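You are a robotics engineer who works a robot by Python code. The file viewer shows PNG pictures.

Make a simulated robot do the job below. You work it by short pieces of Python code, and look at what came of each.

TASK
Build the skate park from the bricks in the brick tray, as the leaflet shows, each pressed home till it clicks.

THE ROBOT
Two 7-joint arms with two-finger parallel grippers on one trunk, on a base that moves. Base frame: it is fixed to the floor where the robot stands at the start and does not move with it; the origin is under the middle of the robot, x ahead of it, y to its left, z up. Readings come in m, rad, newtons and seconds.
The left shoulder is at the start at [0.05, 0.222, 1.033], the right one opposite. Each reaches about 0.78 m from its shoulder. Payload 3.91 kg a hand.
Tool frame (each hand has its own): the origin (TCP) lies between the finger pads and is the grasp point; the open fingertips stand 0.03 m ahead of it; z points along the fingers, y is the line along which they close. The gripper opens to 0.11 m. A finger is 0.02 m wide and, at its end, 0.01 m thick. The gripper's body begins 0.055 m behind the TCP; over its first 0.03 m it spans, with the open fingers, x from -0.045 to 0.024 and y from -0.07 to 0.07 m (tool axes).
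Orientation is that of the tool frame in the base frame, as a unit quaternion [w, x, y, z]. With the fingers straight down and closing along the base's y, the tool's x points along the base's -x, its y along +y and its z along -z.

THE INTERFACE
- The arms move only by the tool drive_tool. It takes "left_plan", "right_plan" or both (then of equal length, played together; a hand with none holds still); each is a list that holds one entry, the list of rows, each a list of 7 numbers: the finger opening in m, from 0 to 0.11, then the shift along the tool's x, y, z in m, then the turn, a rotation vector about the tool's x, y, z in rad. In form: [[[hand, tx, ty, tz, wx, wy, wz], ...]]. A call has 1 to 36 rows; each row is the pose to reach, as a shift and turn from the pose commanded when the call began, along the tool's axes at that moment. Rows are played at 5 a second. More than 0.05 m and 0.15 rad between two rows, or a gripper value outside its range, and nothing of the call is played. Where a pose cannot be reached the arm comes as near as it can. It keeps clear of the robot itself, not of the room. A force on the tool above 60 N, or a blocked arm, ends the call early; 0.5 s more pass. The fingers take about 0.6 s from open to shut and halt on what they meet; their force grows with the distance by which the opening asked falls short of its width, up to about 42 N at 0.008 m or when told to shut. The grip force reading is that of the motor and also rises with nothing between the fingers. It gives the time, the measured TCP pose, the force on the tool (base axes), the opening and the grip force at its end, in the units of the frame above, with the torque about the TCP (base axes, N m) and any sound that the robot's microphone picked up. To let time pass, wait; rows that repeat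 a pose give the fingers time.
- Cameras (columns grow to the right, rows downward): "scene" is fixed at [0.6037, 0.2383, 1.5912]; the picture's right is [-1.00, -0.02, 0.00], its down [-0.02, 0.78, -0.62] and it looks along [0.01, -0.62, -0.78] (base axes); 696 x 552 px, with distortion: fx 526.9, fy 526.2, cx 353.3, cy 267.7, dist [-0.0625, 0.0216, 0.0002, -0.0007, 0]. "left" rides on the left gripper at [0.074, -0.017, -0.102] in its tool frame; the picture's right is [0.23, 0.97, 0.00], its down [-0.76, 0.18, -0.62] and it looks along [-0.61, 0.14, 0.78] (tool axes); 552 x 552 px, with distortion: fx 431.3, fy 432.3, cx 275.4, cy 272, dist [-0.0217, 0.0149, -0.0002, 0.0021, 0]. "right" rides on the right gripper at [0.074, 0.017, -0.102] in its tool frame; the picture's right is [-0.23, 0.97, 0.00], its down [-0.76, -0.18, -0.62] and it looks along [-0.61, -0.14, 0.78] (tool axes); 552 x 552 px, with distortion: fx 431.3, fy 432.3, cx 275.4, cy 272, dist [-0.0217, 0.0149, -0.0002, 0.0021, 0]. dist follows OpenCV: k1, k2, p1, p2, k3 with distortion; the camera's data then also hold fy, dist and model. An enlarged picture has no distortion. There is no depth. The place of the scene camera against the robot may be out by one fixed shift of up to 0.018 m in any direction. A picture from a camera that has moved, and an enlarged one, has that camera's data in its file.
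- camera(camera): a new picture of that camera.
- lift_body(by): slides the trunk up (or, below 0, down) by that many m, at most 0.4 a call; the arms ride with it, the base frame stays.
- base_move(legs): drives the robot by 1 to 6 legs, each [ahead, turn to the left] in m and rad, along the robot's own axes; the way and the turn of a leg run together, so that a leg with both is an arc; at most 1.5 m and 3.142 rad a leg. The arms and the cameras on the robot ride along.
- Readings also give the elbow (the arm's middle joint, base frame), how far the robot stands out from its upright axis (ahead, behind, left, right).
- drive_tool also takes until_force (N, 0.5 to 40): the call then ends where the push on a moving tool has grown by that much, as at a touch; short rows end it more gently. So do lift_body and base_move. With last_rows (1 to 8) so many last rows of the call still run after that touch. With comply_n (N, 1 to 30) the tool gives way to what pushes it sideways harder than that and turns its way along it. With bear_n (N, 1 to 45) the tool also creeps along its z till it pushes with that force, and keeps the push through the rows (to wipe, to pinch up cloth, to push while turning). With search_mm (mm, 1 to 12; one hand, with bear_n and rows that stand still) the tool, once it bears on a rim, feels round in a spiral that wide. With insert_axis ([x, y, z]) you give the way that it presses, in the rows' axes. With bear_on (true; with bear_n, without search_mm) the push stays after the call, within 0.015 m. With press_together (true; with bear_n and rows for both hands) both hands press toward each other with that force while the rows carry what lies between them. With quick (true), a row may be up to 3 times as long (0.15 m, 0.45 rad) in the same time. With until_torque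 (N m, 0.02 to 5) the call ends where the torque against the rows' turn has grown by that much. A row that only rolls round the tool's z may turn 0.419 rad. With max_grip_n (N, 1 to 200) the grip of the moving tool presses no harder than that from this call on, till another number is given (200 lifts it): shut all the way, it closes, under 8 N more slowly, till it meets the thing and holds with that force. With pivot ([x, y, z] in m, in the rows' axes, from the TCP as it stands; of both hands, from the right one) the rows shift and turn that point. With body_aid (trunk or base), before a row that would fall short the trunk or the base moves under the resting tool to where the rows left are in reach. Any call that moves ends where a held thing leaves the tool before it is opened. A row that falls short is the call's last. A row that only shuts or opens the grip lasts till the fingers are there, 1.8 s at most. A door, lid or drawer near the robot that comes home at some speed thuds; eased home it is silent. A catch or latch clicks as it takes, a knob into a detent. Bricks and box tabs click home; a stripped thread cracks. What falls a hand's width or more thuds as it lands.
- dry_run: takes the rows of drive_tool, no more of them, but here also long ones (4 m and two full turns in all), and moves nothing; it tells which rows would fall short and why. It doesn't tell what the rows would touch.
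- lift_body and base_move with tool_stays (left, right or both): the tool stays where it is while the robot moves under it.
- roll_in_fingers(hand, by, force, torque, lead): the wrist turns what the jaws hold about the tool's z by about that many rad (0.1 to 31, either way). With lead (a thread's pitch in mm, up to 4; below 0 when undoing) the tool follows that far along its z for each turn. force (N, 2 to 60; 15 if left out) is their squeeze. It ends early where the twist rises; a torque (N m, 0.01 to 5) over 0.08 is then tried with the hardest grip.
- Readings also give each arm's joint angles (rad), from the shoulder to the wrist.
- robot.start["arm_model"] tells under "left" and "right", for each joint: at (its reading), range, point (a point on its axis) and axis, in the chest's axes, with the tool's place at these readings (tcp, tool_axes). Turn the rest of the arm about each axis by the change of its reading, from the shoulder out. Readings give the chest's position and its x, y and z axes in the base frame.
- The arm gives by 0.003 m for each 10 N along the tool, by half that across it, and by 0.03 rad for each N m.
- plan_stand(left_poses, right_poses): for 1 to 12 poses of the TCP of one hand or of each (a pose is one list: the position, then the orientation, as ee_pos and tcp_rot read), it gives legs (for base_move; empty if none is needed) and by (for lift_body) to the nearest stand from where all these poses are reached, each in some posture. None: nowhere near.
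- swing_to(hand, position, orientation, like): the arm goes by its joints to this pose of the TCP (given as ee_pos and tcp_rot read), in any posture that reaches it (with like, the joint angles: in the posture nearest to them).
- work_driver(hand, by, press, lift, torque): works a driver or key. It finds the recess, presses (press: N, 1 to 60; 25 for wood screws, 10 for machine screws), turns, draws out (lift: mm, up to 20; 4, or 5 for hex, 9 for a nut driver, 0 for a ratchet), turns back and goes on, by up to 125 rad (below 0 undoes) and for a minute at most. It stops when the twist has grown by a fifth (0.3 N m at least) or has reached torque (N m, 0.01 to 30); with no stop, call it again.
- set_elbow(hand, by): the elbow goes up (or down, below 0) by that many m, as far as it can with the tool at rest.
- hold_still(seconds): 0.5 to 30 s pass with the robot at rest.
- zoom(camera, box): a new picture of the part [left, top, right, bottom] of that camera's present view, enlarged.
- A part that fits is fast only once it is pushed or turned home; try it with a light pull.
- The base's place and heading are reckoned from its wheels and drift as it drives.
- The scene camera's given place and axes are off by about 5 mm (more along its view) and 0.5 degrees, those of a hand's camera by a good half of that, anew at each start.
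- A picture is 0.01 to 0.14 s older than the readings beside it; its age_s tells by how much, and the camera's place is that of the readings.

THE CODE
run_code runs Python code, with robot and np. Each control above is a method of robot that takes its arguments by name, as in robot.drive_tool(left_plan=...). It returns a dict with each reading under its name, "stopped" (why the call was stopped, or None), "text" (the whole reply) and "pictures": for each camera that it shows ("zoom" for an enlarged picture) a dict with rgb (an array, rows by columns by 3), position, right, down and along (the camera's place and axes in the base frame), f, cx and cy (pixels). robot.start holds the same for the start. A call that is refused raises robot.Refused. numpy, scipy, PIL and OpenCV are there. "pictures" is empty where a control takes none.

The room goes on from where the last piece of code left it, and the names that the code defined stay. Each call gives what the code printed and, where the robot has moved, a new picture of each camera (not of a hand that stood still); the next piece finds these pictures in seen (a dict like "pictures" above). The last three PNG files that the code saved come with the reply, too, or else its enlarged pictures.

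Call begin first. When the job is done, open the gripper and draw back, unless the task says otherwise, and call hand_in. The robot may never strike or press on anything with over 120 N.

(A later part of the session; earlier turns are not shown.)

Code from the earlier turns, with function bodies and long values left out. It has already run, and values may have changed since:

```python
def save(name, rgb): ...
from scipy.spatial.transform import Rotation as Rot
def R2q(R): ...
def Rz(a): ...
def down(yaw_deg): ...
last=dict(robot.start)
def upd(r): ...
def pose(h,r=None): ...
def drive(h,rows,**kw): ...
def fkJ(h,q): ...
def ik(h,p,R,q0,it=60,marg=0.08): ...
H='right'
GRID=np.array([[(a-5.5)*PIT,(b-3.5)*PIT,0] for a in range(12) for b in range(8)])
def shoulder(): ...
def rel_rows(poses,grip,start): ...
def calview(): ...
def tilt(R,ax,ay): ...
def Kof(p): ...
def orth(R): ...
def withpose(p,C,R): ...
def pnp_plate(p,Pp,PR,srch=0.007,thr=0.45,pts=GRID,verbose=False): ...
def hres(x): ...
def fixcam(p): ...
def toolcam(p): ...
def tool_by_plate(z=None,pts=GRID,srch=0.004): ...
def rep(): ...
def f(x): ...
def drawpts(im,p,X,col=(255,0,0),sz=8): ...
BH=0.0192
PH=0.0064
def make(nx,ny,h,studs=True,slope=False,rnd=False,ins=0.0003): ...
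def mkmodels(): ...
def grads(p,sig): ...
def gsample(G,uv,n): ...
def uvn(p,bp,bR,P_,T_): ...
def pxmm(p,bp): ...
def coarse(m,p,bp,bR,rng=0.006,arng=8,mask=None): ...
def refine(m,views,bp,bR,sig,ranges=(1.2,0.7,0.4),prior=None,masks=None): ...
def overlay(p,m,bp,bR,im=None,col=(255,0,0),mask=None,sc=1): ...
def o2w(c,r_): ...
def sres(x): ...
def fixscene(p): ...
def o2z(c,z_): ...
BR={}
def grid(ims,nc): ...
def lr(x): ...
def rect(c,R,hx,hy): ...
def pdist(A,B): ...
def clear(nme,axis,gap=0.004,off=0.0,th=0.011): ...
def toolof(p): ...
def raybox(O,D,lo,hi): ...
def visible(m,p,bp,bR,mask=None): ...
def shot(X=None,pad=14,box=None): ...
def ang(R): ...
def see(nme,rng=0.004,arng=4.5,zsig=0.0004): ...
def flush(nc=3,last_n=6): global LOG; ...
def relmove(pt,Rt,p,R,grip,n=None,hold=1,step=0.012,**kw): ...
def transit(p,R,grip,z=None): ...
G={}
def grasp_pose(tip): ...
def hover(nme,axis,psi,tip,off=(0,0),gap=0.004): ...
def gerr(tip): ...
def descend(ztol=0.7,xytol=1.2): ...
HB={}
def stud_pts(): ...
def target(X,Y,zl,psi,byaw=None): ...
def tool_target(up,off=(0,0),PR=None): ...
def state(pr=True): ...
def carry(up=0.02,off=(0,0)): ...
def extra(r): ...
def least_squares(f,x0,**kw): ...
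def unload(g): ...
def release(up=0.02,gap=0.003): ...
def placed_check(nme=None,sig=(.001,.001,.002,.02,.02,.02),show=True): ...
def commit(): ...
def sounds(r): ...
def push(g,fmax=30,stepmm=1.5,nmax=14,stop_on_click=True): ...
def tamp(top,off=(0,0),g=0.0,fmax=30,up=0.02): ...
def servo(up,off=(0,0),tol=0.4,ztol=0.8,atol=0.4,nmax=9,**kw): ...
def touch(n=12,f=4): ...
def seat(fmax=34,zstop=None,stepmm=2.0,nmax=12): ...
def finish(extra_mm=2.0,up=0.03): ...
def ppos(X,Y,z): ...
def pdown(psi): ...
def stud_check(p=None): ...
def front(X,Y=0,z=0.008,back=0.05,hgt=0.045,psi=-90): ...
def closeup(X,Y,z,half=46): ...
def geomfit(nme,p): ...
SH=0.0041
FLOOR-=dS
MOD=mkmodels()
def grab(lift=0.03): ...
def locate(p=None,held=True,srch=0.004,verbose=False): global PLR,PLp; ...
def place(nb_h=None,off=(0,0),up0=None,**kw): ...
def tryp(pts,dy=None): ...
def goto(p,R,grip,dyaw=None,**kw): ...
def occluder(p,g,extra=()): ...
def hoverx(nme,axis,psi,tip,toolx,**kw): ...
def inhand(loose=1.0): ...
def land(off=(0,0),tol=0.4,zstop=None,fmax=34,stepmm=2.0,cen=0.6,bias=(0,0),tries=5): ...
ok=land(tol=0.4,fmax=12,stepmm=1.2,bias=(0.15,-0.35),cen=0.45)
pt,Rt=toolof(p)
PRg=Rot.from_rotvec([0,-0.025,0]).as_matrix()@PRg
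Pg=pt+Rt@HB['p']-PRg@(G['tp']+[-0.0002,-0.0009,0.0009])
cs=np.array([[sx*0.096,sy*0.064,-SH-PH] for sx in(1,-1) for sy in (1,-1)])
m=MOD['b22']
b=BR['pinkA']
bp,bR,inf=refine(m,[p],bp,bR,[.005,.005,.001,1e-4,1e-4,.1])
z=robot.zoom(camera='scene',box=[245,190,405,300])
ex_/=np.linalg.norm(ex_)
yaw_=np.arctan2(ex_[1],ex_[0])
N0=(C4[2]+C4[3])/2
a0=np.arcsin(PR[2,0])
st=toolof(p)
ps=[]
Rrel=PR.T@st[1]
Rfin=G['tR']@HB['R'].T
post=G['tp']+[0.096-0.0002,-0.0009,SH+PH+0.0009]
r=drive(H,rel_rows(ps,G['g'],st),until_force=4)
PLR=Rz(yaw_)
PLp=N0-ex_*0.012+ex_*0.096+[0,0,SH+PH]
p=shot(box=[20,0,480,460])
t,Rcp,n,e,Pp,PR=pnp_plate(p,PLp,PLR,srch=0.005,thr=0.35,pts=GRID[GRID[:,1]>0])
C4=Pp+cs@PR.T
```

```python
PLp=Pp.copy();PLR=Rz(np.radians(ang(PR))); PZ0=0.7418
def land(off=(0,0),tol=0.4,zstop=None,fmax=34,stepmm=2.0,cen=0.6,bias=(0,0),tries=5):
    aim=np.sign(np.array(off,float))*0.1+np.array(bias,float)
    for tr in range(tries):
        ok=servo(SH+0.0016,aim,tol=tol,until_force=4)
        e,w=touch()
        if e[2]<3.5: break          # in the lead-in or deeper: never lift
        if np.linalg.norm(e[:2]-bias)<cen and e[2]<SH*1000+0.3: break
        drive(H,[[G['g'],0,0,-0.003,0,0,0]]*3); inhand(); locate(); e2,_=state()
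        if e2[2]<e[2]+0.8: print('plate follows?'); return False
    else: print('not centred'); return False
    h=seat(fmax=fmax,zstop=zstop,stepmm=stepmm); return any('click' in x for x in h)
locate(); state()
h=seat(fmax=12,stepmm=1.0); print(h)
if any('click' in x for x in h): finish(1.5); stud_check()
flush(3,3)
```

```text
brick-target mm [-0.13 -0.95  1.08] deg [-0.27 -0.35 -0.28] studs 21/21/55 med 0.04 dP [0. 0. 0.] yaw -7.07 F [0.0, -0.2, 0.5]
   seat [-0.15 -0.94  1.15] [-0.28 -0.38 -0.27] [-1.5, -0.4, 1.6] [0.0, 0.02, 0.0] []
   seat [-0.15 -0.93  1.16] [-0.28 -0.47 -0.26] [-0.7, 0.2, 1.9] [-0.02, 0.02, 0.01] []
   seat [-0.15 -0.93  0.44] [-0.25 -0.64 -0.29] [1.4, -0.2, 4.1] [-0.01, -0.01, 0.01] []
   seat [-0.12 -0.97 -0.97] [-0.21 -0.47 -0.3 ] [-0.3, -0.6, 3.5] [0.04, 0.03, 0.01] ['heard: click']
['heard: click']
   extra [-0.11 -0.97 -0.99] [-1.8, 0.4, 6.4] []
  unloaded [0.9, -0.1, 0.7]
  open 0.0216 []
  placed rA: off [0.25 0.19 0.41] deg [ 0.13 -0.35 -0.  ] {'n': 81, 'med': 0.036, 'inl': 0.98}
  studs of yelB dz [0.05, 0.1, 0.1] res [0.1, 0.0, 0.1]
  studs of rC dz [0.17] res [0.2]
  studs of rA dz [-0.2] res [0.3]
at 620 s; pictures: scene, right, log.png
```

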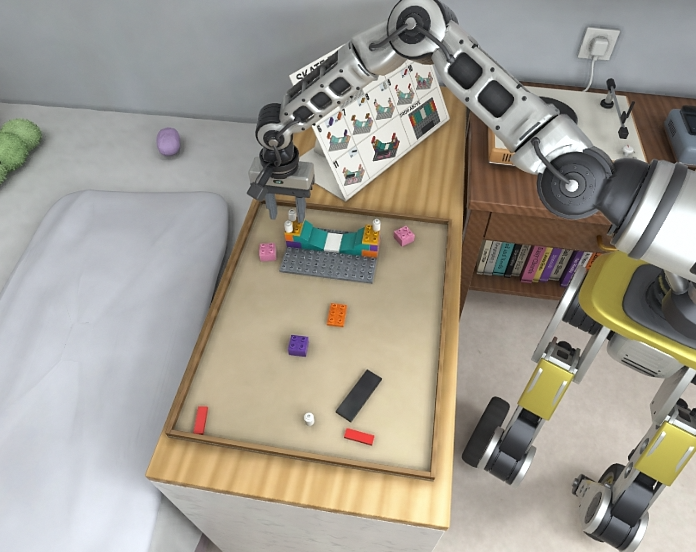

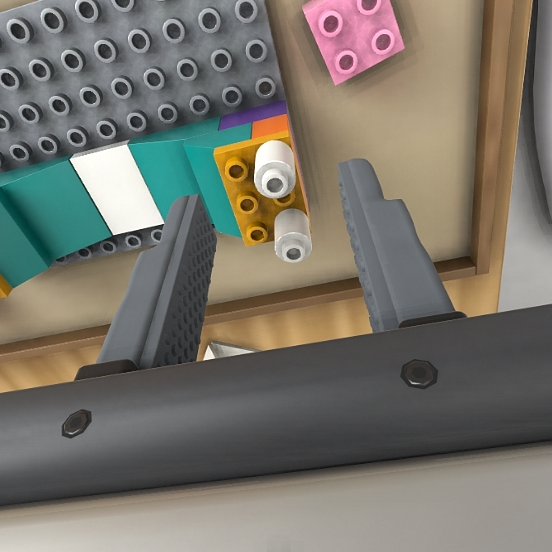

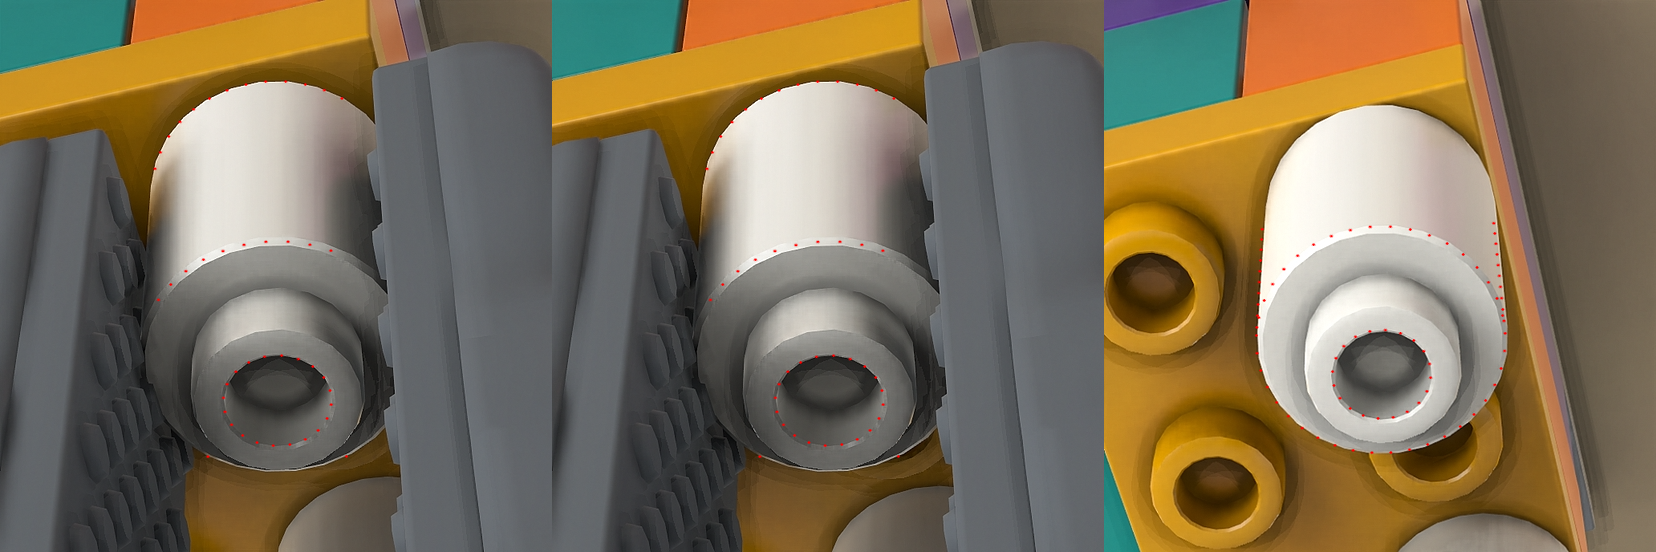

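```python
hover('rB','x',-97.5,0.007); assert descend(xytol=1.3,ztol=1.0); grab(); target(-88,-8,2*BH+PH,-90)
ok=place(tol=0.45,fmax=9,stepmm=1.2,bias=(0.05,-0.6)); print(ok)
if ok: finish(1.5); stud_check()
flush(3,3)
```

```text
hover [0.6904, -0.1019, 0.7928] -97.5 [-0.974, 2.089, 0.267, 1.646, -1.253, 0.806, -0.141] [0.6149, -0.3035, 1.1767]
 see rB: d [-1.6 -0.5 -0.6] z -0.1 yaw -0.0 {'n': 102, 'med': 0.05, 'inl': 0.96}
 see rB: d [-0.   0.4  0. ] z -0.0 yaw 0.0 {'n': 100, 'med': 0.066, 'inl': 0.91}
  err [ 1.24  1.13 16.65] [-0.22  0.29  0.13]
 see rB: d [-0.4 -0.7 -0. ] z -0.1 yaw 0.0 {'n': 94, 'med': 0.11, 'inl': 0.91}
  err [-1.12 -0.04  0.84] [-0.06 -0.1   0.01]
 shut 0.0142 39.3 [-0.6, -0.7, 0.6] tilt prior -0.1 []
 inhand [-0.9  -0.36 35.41] moved [-0.21 -0.36  0.08] rot [ 0.   -0.11 -0.  ] {'n': 43, 'med': 0.031, 'inl': 0.81} grip 0.0142 39.4
 target brick yaw on plate -89.99999999999999
 carry [0.613, 2.41, -1.787, 2.1, -1.147, 0.503, -1.075] [0.4444, -0.5058, 1.2738]
 inhand [-1.05 -0.37 35.51] moved [-0.15 -0.    0.09] rot [ 0.01 -0.1  -0.  ] {'n': 44, 'med': 0.038, 'inl': 0.8} grip 0.0142 39.9
  brick-target mm [ 0.53 -1.37 19.07] deg [ 0.17 -0.06  0.09] studs 12/12/57 med 0.06 dP [ 0.7 -0.5  0.2] yaw -7.16 F [0.3, 0.2, -0.1]
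  brick-target mm [ 0.75 -1.9   7.31] deg [ 0.24 -0.08  0.1 ] studs 13/13/56 med 0.06 dP [ 1.   1.  -0.2] yaw -7.07 F [0.2, 0.6, -0.6]
  brick-target mm [-0.14 -1.42  6.32] deg [ 0.2  -0.07  0.09] studs 13/13/56 med 0.07 dP [-0.9  0.8  0.5] yaw -7.05 F [0.0, -0.6, 0.4]
  brick-target mm [-0.24 -0.44  6.42] deg [-0.24 -0.07 -0.41] studs 13/13/56 med 0.06 dP [-0.5  0.3 -0.8] yaw -7.07 F [-0.6, 0.1, 0.0]
  brick-target mm [ 0.51 -0.82  6.17] deg [ 0.2  -0.01  0.08] studs 13/13/56 med 0.06 dP [ 0.1 -1.1  1. ] yaw -7.15 F [0.2, -0.5, 0.0]
  brick-target mm [-0.3   0.08  6.24] deg [-0.1   0.19  0.05] studs 13/13/56 med 0.06 dP [-0.6 -0.  -0. ] yaw -7.08 F [-1.0, -0.6, 0.2]
  brick-target mm [-0.17 -0.15  5.25] deg [-0.13  0.17  0.05] studs 13/13/56 med 0.07 dP [ 0.8  0.7 -0.8] yaw -7.24 F [0.8, 0.8, -0.1]
  brick-target mm [-0.19 -0.01  6.19] deg [-0.13  0.17  0.07] studs 13/13/56 med 0.07 dP [-0.9 -0.6 -0.2] yaw -7.18 F [-0.6, 0.4, -0.8]
  brick-target mm [ 0.11 -1.05  5.33] deg [-0.13  0.19  0.04] studs 13/13/56 med 0.05 dP [1.1 1.2 1. ] yaw -7.07 F [-1.0, -0.4, 0.3]
STOPPED: stopped in row 7 (right hand): the force on the tool changed by as much as was asked; the commanded pose now lies on the row's line, as far along as the tool got
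  brick-target mm [-0.07 -0.91  1.72] deg [-0.06  0.2  -0.01] studs 12/12/56 med 0.06 dP [-0.9 -1.7 -0.7] yaw -7.12 F [-0.5, 0.0, 0.3]
   seat [-0.08 -0.9   1.72] [-0.08  0.18 -0.02] [0.3, -1.2, 2.4] [0.02, -0.04, -0.01] []
   seat [-0.06 -0.87  0.7 ] [-0.18  0.31 -0.04] [-2.1, 0.4, 4.4] [-0.03, 0.07, -0.04] []
   seat [-0.08 -0.88 -0.31] [-0.13  0.14  0.  ] [-0.5, 0.3, 4.5] [0.03, 0.0, -0.03] []
   seat [-0.08 -0.88 -0.83] [-0.12  0.14  0.01] [0.1, -0.2, 4.9] [-0.02, 0.03, -0.01] ['heard: click']
True
   extra [-0.09 -0.97 -1.17] [-1.3, 0.3, 8.3] []
  unloaded [-0.6, 0.3, 2.5]
  open 0.0221 []
  placed rB: off [0.2  0.01 0.1 ] deg [ 0.22 -0.2   0.  ] {'n': 80, 'med': 0.025, 'inl': 0.99}
  studs of yelA dz [0.02, 0.07, -0.07] res [0.2, 0.1, 0.1]
  studs of rD dz [0.02] res [0.2]
  studs of rB dz [-0.04] res [0.1]
at 655 s; pictures: scene, right, log.png
```

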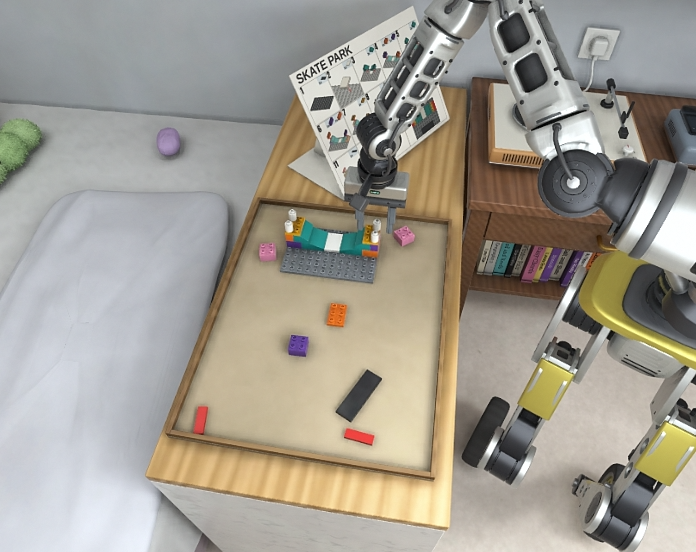

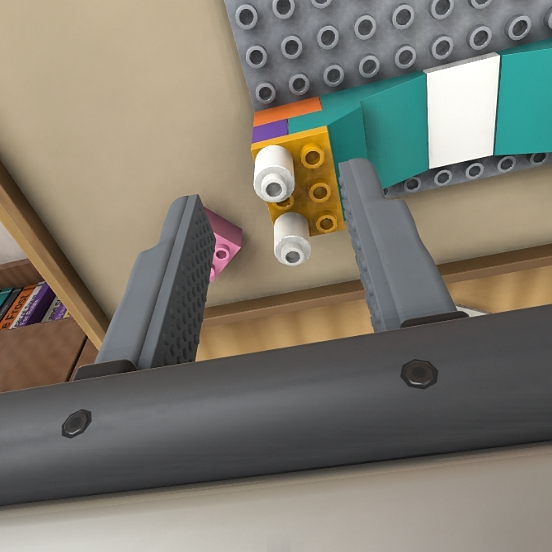

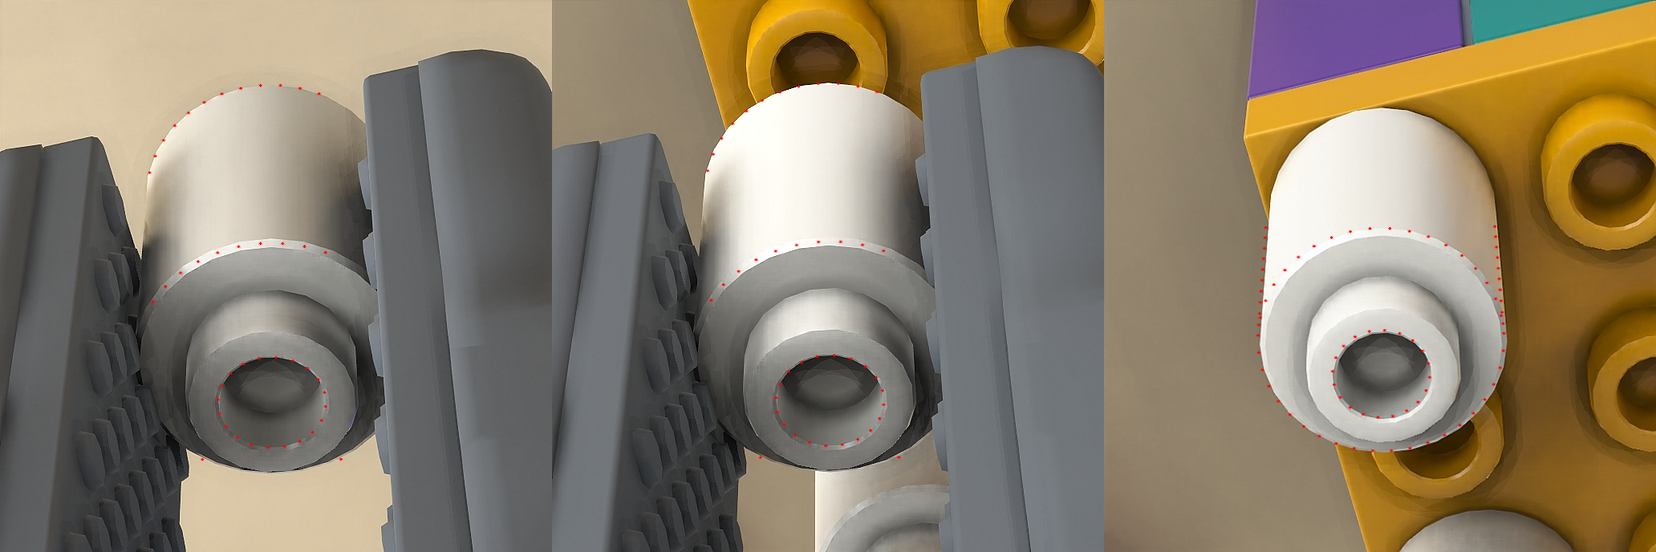

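```python
hover('redB','x',-14,0.0016); assert descend(ztol=0.6); grab(); target(-88,-24,3*BH+PH,-90)
flush(3,3)
```

```text
hover [0.6045, -0.0771, 0.792] -13.9 [0.365, 1.094, -0.517, 1.904, -2.019, 1.618, -1.342] [0.5805, -0.3643, 0.9773]
 see redB: d [-1.7 -0.6 -0.6] z -0.1 yaw 76.1 {'n': 168, 'med': 0.072, 'inl': 0.78}
 see redB: d [ 0.5  0.4 -0.2] z -0.2 yaw 76.07 {'n': 159, 'med': 0.052, 'inl': 0.8}
  err [ 0.11  0.31 12.8 ] [ 0.1   0.25 -0.07]
 see redB: d [0.8 0.4 0.7] z 0.5 yaw 76.14 {'n': 168, 'med': 0.051, 'inl': 0.97}
  err [-0.07 -0.32  1.6 ] [ 0.1   0.28 -0.11]
 see redB: d [-1.5 -0.  -0.6] z -0.1 yaw 76.17 {'n': 168, 'med': 0.051, 'inl': 0.99}
  err [ 0.29 -0.09 -0.42] [-0.01 -0.09 -0.07]
 shut 0.0149 36.1 [-0.2, -0.3, 0.4] tilt prior -0.09 []
 inhand [ 0.77 -0.19 28.43] moved [ 0.02 -0.19 -0.25] rot [-0.   -0.05  0.06] {'n': 77, 'med': 0.029, 'inl': 1.0} grip 0.0149 36.1
 target brick yaw on plate 0.0
at 667 s; pictures: scene, right, log.png
```

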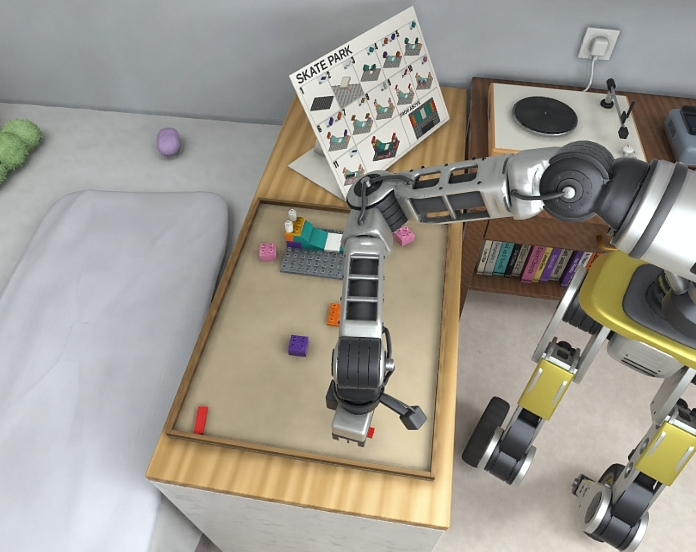

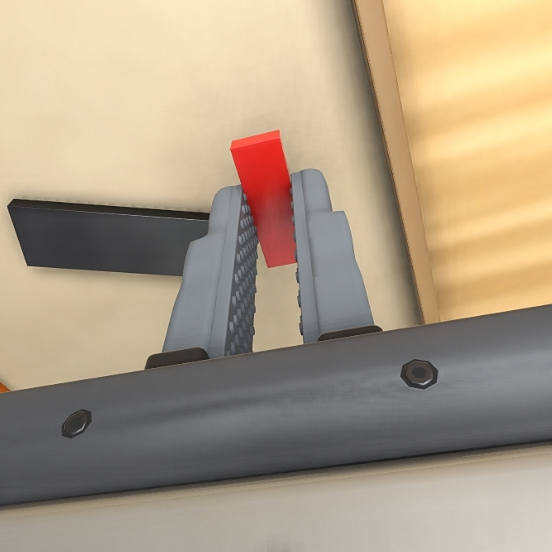

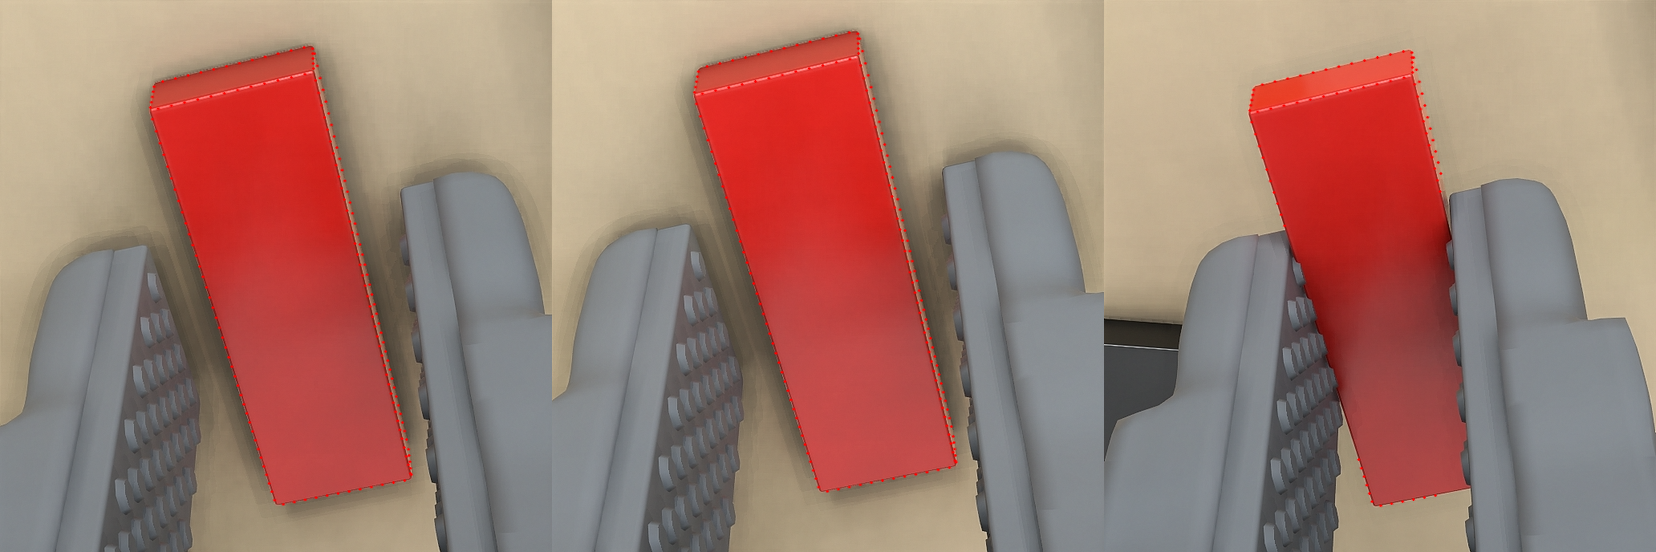

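```python
ZT_=0.872
ok=place(tol=0.45,fmax=14,stepmm=1.2,bias=(0.1,-0.1)); print(ok)
if ok: finish(1.5)
flush(3,3)
```

```text
carry [0.623, 2.459, -1.801, 2.08, -1.084, 0.543, -1.175] [0.4311, -0.506, 1.2824]
 inhand [ 0.84 -0.16 28.38] moved [ 0.07  0.03 -0.05] rot [-0.   -0.03  0.11] {'n': 77, 'med': 0.038, 'inl': 1.0} grip 0.0149 36.0
  brick-target mm [ 0.57 -0.23 20.85] deg [-0.23  0.21 -0.15] studs 7/7/58 med 0.05 dP [ 1.  -0.8  0.2] yaw -7.03 F [0.1, 0.4, 0.2]
  brick-target mm [-0.47 -0.34  7.08] deg [ 0.21 -0.02 -0.1 ] studs 6/6/57 med 0.06 dP [-0.1  0.5 -0.2] yaw -7.05 F [-0.1, -0.2, 0.8]
  brick-target mm [-0.66  0.65  6.02] deg [ 0.22 -0.04 -0.08] studs 6/6/57 med 0.02 dP [-0.2 -0.2  0.2] yaw -7.05 F [0.4, -0.2, -0.7]
  brick-target mm [-0.46 -0.21  6.07] deg [ 0.21 -0.01 -0.1 ] studs 6/6/57 med 0.04 dP [ 0.6  0.3 -1.9] yaw -7.00 F [0.8, 0.0, 0.1]
  brick-target mm [ 0.56 -0.11  6.03] deg [ 0.21 -0.09 -0.09] studs 6/6/57 med 0.03 dP [-0.9  0.3  1.4] yaw -7.09 F [0.1, 0.1, -0.4]
  brick-target mm [-0.29 -0.17  5.28] deg [-0.14 -0.1   0.2 ] studs 6/6/57 med 0.05 dP [-0.3  0.4 -0.2] yaw -6.96 F [-0.5, 0.4, 0.2]
STOPPED: stopped in row 6 (right hand): the force on the tool changed by as much as was asked; the commanded pose now lies on the row's line, as far along as the tool got
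  brick-target mm [ 0.21 -0.22  2.88] deg [-0.08 -0.08  0.24] studs 6/6/57 med 0.03 dP [ 1.9  0.4 -0.1] yaw -7.10 F [0.0, -0.2, 0.5]
   seat [ 0.21 -0.21  2.88] [-0.1  -0.1   0.24] [0.9, 1.2, 2.1] [0.07, 0.0, -0.07] []
   seat [ 0.21 -0.19  2.74] [-0.13 -0.13  0.23] [0.4, -0.7, 6.2] [0.01, -0.04, -0.01] []
   seat [ 0.21 -0.19  0.93] [-0.15 -0.15  0.23] [-0.5, -0.3, 5.2] [0.01, 0.0, -0.01] []
   seat [ 0.14 -0.19  0.06] [ 0.03 -0.26  0.28] [1.5, 1.7, 7.4] [0.07, 0.0, -0.03] ['heard: click']
True
   extra [ 0.17 -0.19  0.05] [-0.8, 2.1, 10.6] []
  unloaded [0.4, 0.3, 0.0]
  open 0.0214 []
  placed redB: off [0.16 0.12 0.63] deg [ 0.73 -0.    0.15] {'n': 123, 'med': 0.031, 'inl': 1.0}
at 690 s; pictures: scene, right, log.png
```

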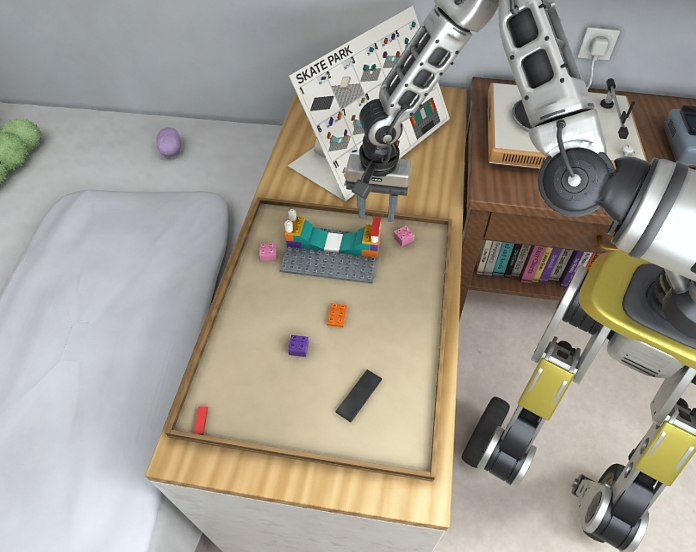

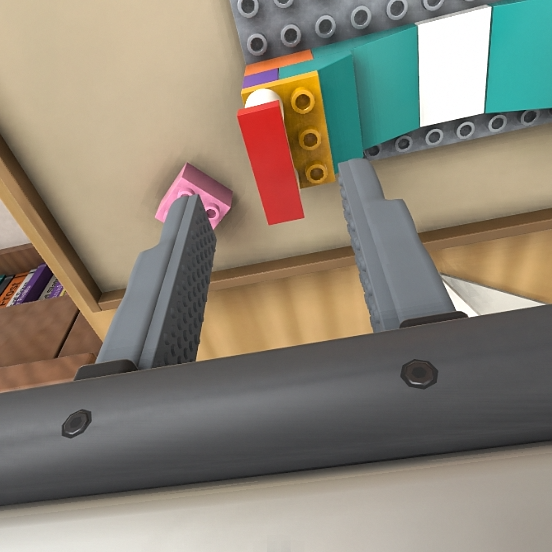

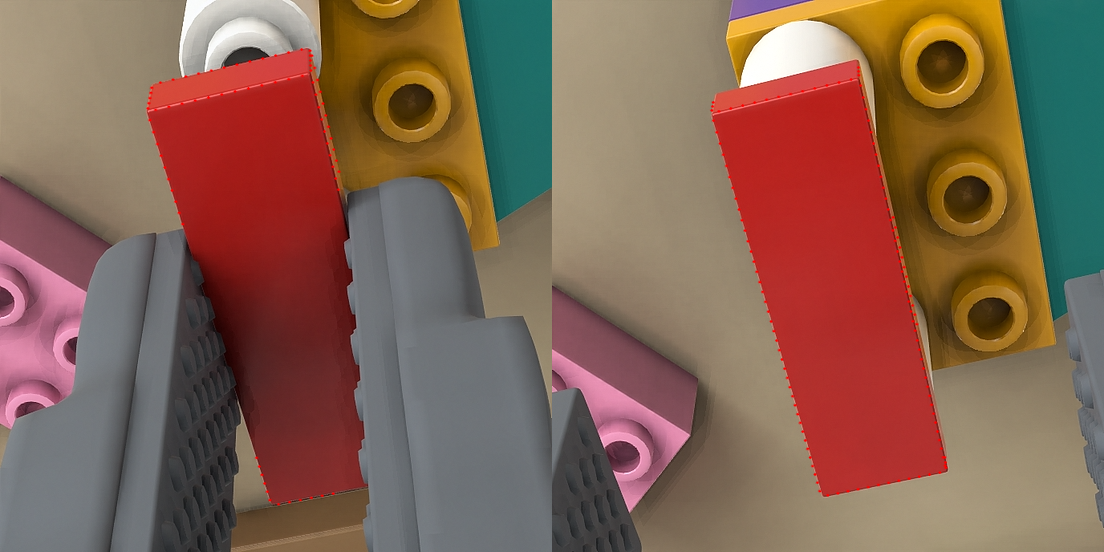

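```python
p0,R0=pose(H); goto([p0[0],p0[1],0.885],R0,0.046,dyaw=0); goto([0.70,-0.30,0.90],down(-88),0.046)
r=upd(robot.base_move(legs=[[0.05,0]])); print(r['stopped'],r['robot x, y, heading'],sounds(r))
r=upd(robot.lift_body(by=-0.03)); print(r['stopped'],r['chest position'],shoulder())
print(tryp([(0.8705,-0.0954,0.872,-88),(0.8705,-0.0954,0.76,-88)]))
```

```text
None [0.1381, -0.1752, 1.027] []
None [0.1344, -0.174, 1.0809] [ 0.3503 -0.2464  1.0809]
every row is in reach
at 695 s; pictures: scene, right, left
```

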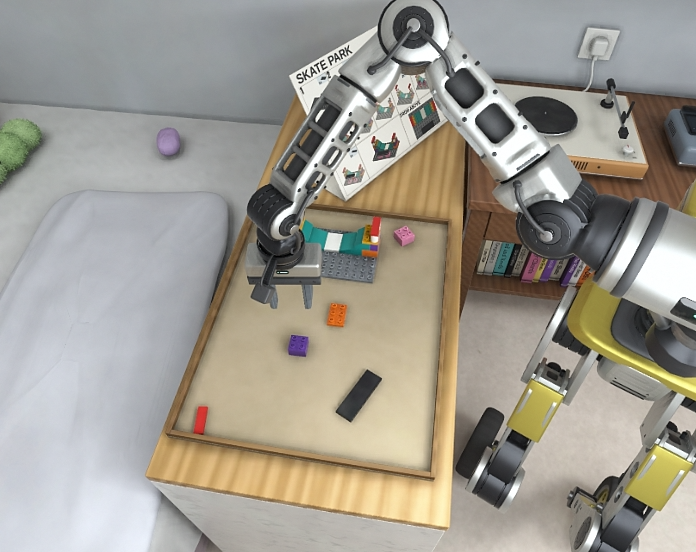

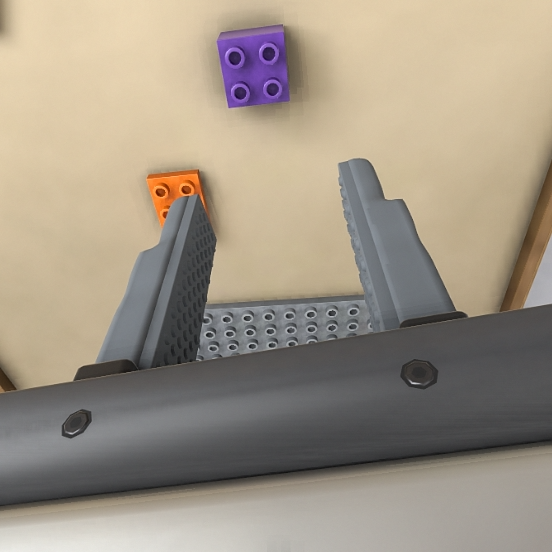

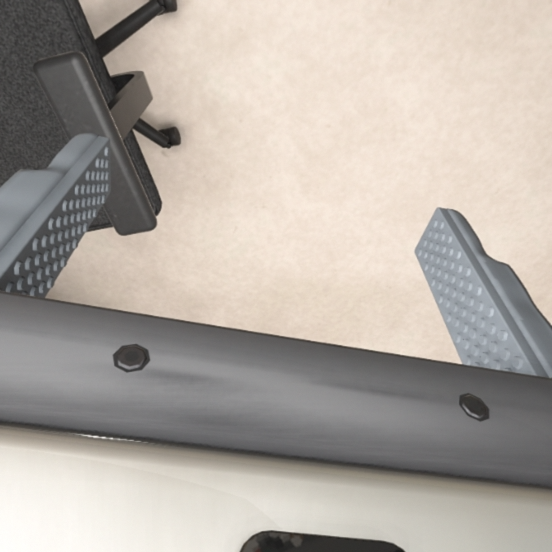

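```python
old=BR['spareP']['p'].copy(); see('spareP',0.008,4.5); print(BR['spareP']['p']-old)
hover('redA','x',-88,0.0016); assert descend(ztol=0.6); grab(); target(88,-24,3*BH+PH,-90)
flush(3,3)
```

```text
see spareP: d [ 0.4  1.  -0.7] z -0.2 yaw 174.63 {'n': 242, 'med': 0.044, 'inl': 1.0}
[ 0.0004  0.001  -0.0007]
Traceback (most recent call last):
  File "code30", line 75, in hover
    p,R=grasp_pose(0.035); r=transit(p,R,min(0.11,G['w']+0.03))
                             ~~~~~~~^^^^^^^^^^^^^^^^^^^^^^^^^^^
  File "code30", line 64, in transit
    if p[2]<z and not r['stopped']: r=goto(p,R,grip,hold=1,dyaw=wrap(yawof(R)-yawof(pose(H)[1])))
                                      ~~~~^^^^^^^^^^^^^^^^^^^^^^^^^^^^^^^^^^^^^^^^^^^^^^^^^^^^^^^
  File "code53", line 4, in goto
    try: return _goto(p,R,grip,dyaw=dyaw,**kw)
                ~~~~~^^^^^^^^^^^^^^^^^^^^^^^^^
  File "code19", line 39, in goto
    raise RuntimeError('dry: '+t)
RuntimeError: dry: right hand would fall short: row 3, 4 (row 3: joint 1 at its end (1 is at the shoulder); short by 0.004 m and 0.0 rad; another posture of the arm reaches the last pose; with body_aid the robot looks for a place from which the rows are in reach)
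at 698 s; pictures: scene, right, 1176_zoom.png
```

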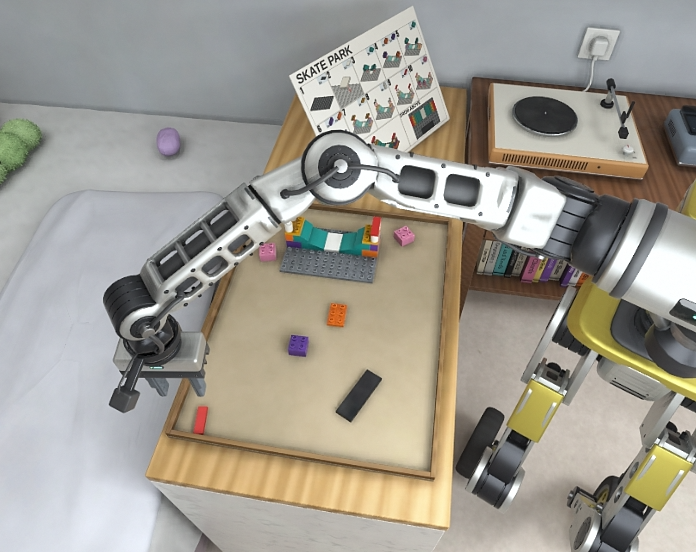

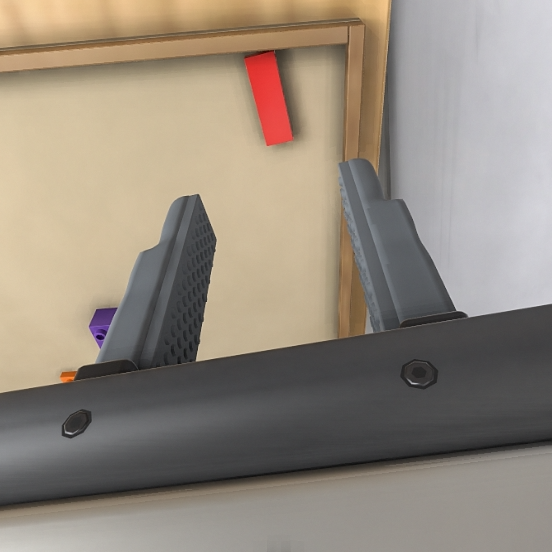

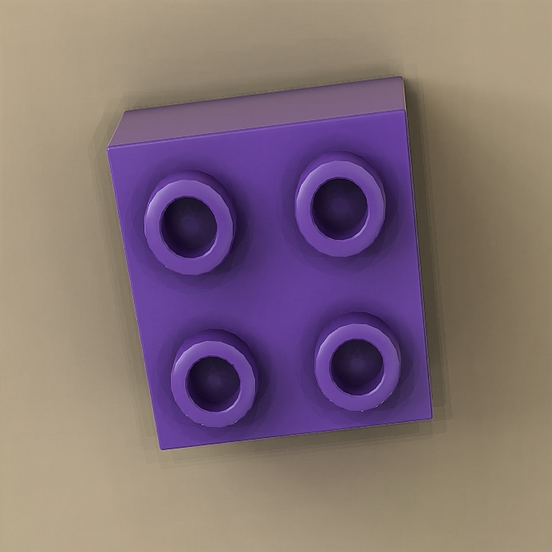

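```python
print(last['right_joint angles'],last['right_elbow'])
r=upd(robot.set_elbow(hand='right',by=-0.1)); print(r['stopped'],r['right_joint angles'],r['right_elbow'],r['right_ee_pos'])
print(tryp([(0.8705,-0.0954,0.872,-88),(0.8705,-0.0954,0.76,-88)]))
```

```text
[-1.012, 2.14, 0.332, 0.932, -0.841, 1.206, -0.981] [0.6404, -0.2446, 1.1527]
None [-1.112, 2.037, 0.663, 0.935, -1.103, 1.311, -0.908] [0.6442, -0.2645, 1.1253] [0.8704, -0.0947, 0.8716]
right hand would fall short: row 3 (row 3: joint 1 at its end (1 is at the shoulder); short by 0.047 m and 0.0 rad; another posture of the arm reaches the last pose; with body_aid the robot looks for a place from which the rows are in reach)
at 699 s; pictures: scene
```

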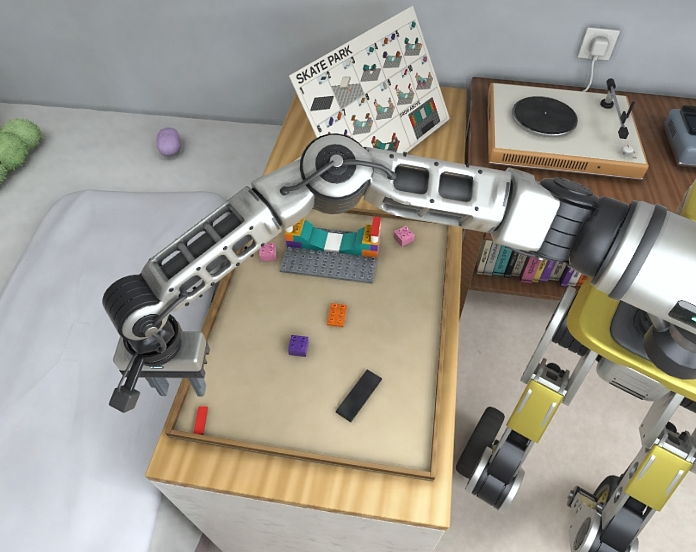

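```python
goto([0.85,-0.10,0.94],down(-88),0.046,dyaw=0)
A=np.array(last['chest axes']).T; cp=np.array(last['chest position'])
tp_=np.array([0.86,-0.0954,0.92]); q,e,Pp_=ik('right',A.T@(tp_-cp),A.T@down(-88),[1.2,0.95,-1.1,0.9,-1.8,1.5,-0.9]); print(q,e)
q0=np.array(last['right_joint angles'])
for t in np.linspace(0,1,7):
    pc,Rc,J,Pq=fkJ('right',q0+(q-q0)*t); print(cp+A@pc,cp+A@Pq[3])
r=upd(robot.swing_to(hand='right',position=list(map(float,tp_)),orientation=R2q(down(-88)),like=list(map(float,q)))); print(r['stopped'],r['right_joint angles'],r['right_elbow'],r['right_ee_pos'],sounds(r))
print(tryp([(0.8705,-0.0954,0.872,-88),(0.8705,-0.0954,0.76,-88)]))
```

```text
[ 1.3385  1.2031 -1.0523  1.0062 -1.8061  1.7778 -0.8229] 0.0001599540015625141
[ 0.8485 -0.1016  0.9399] [ 0.6328 -0.2918  1.1569]
[ 0.8734 -0.1894  0.9579] [ 0.621  -0.3437  1.1503]
[ 0.8751 -0.2454  0.9384] [ 0.6134 -0.377   1.1215]
[ 0.8677 -0.2554  0.902 ] [ 0.6136 -0.3845  1.0835]
[ 0.8608 -0.2222  0.8749] [ 0.622  -0.3658  1.0519]
[ 0.8582 -0.1617  0.8775] [ 0.6347 -0.3276  1.0399]
[ 0.8599 -0.0954  0.92  ] [ 0.6456 -0.2812  1.0553]
None [1.286, 1.194, -0.983, 1.012, -1.838, 1.784, -0.819] [0.6464, -0.2808, 1.0522] [0.8594, -0.0934, 0.9205] []
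every row is in reach
at 705 s; pictures: scene, right
```

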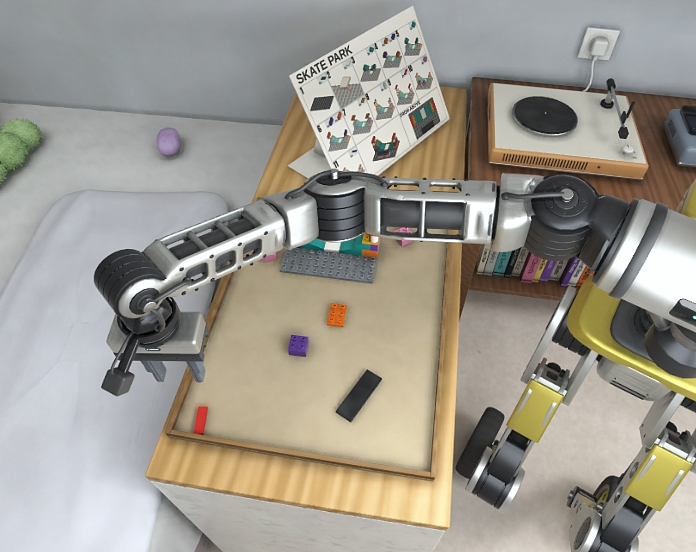

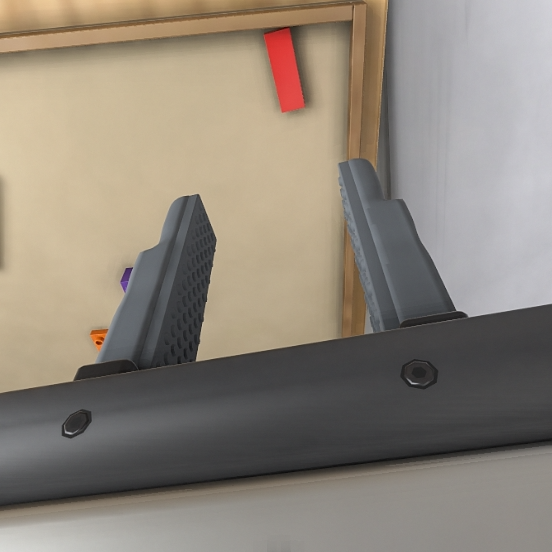

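```python
hover('redA','x',-88,0.0016); print(descend(ztol=0.6)); flush(3,3)
```

```text
hover [0.8693, -0.0957, 0.7916] -88.0 [1.033, 1.122, -1.019, 0.871, -1.78, 1.468, -0.883] [0.6406, -0.272, 1.0153]
 see redA: d [-1.6  1.1 -0.9] z -0.4 yaw -177.76 {'n': 158, 'med': 0.028, 'inl': 0.96}
 see redA: d [1.1 1.6 0.8] z 0.4 yaw -177.79 {'n': 153, 'med': 0.034, 'inl': 0.98}
  err [-1.51 -1.57 13.52] [ 0.09 -0.01  0.2 ]
 see redA: d [-1.9 -0.5  0.2] z 0.7 yaw -177.86 {'n': 127, 'med': 0.033, 'inl': 0.98}
  err [-1.07  0.68  0.2 ] [0.22 0.04 0.18]
True
at 709 s; pictures: scene, right, log.png
```

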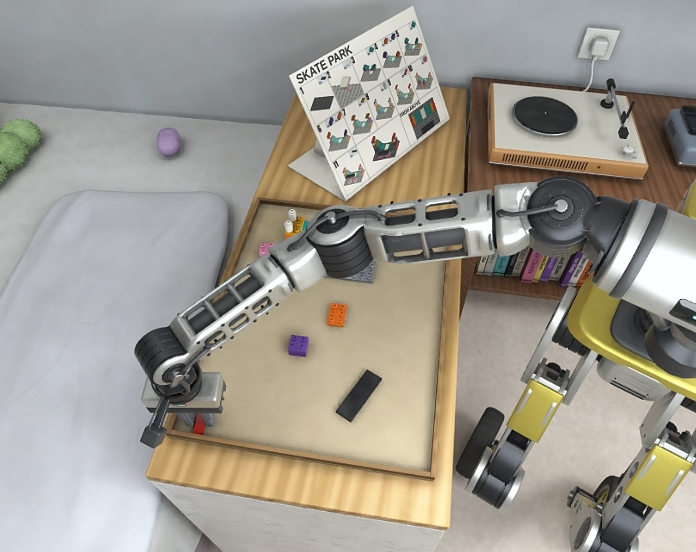

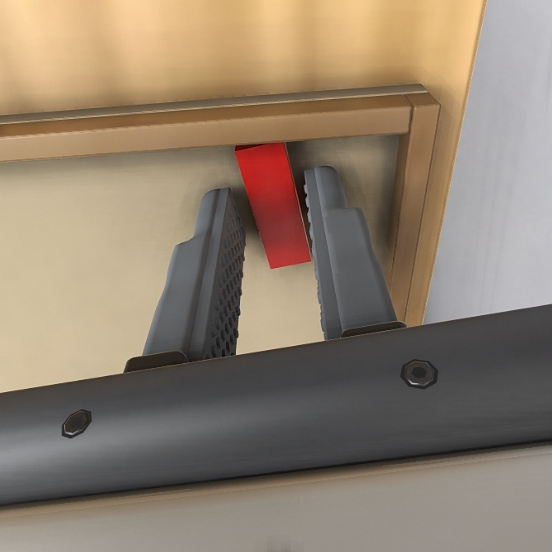

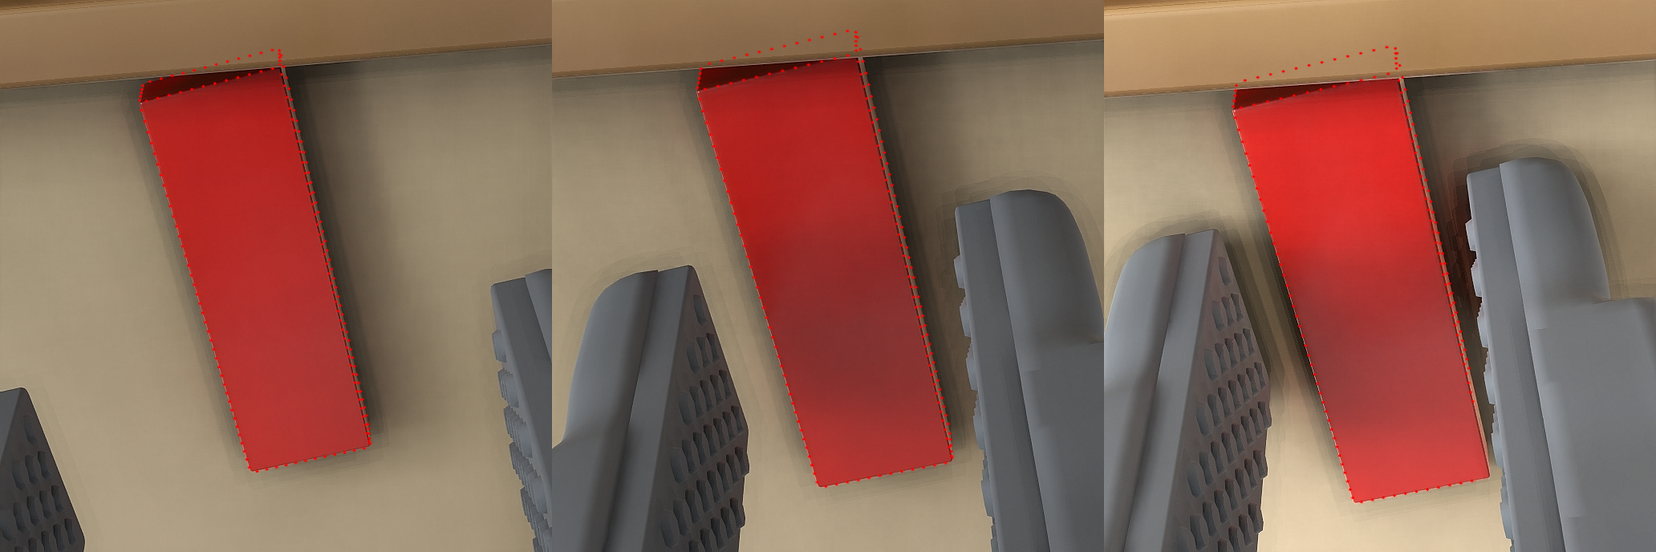

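```python
def grab(lift=0.03,side=0.0):
    b=BR[G['n']]; pt,Rt=toolof(G['pic']); G['g']=max(0.0,G['w']-0.010)
    hp=Rt.T@(b['p']-pt); hR=Rt.T@b['R']
    R0=down(0).T@Rz(np.radians(-G['da'])) if not MOD[b['ty']]['rnd'] else down(0).T
    hp[1]=-(R0@[G['off'][0],G['off'][1],0])[1]
    up=Rt.T@[0,0,1.]; ry=np.arctan2(-up[0],-up[2])
    Rp=Rot.from_rotvec([0,ry,0]).as_matrix()@R0
    HB.clear();HB.update(p=hp,R=Rp.copy(),R0=R0,Rp=Rp)
    r=drive(H,[[G['g'],0,0,0,0,0,0]]*5); print(' shut',r['right_grip_width'],r['right_grasp_force'],r['right_ft_force'],'tilt prior',round(np.degrees(ry),2),sounds(r))
    r=drive(H,[[G['g'],side*min(1,t*3),0,-lift*t,0,0,0] for t in (0.1,0.35,0.7,1,1)])
    b['gone']=True; inhand()
grab(side=-0.006); target(88,-24,3*BH+PH,-90)
goto([0.80,-0.15,0.872],down(-88),G['g'])
r=upd(robot.lift_body(by=0.03)); print(r['stopped'],r['chest position'])
r=upd(robot.base_move(legs=[[-0.05,0]])); print(r['stopped'],r['robot x, y, heading'],sounds(r),r['right_ee_pos'])
carry(0.025); flush(3,3)
```

```text
shut 0.0149 39.1 [-0.4, 0.0, -0.2] tilt prior 0.04 []
 inhand [-0.68 -0.17 29.29] moved [-0.13 -0.17 -0.01] rot [0.   0.04 0.26] {'n': 75, 'med': 0.054, 'inl': 0.97} grip 0.0149 39.0
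 target brick yaw on plate -180.0
None [0.135, -0.172, 1.1047]
None [0.1059, -0.2167, 1.029] [] [0.7729, -0.1909, 0.9023]
 carry [1.021, 2.08, -1.663, 1.321, -1.141, 1.101, -1.306] [0.5003, -0.5239, 1.1697]
 inhand [-0.7  -0.18 29.27] moved [-0.02 -0.01 -0.03] rot [-0.    0.09  0.25] {'n': 75, 'med': 0.052, 'inl': 1.0} grip 0.0149 39.1
  brick-target mm [ 0.06 -3.25 24.91] deg [-0.38 -0.03  0.2 ] studs 16/16/55 med 0.08 dP [ 0.1 -1.1 -0.3] yaw -7.00 F [1.1, -0.3, -0.2]
at 720 s; pictures: scene, right, left, log.png
```

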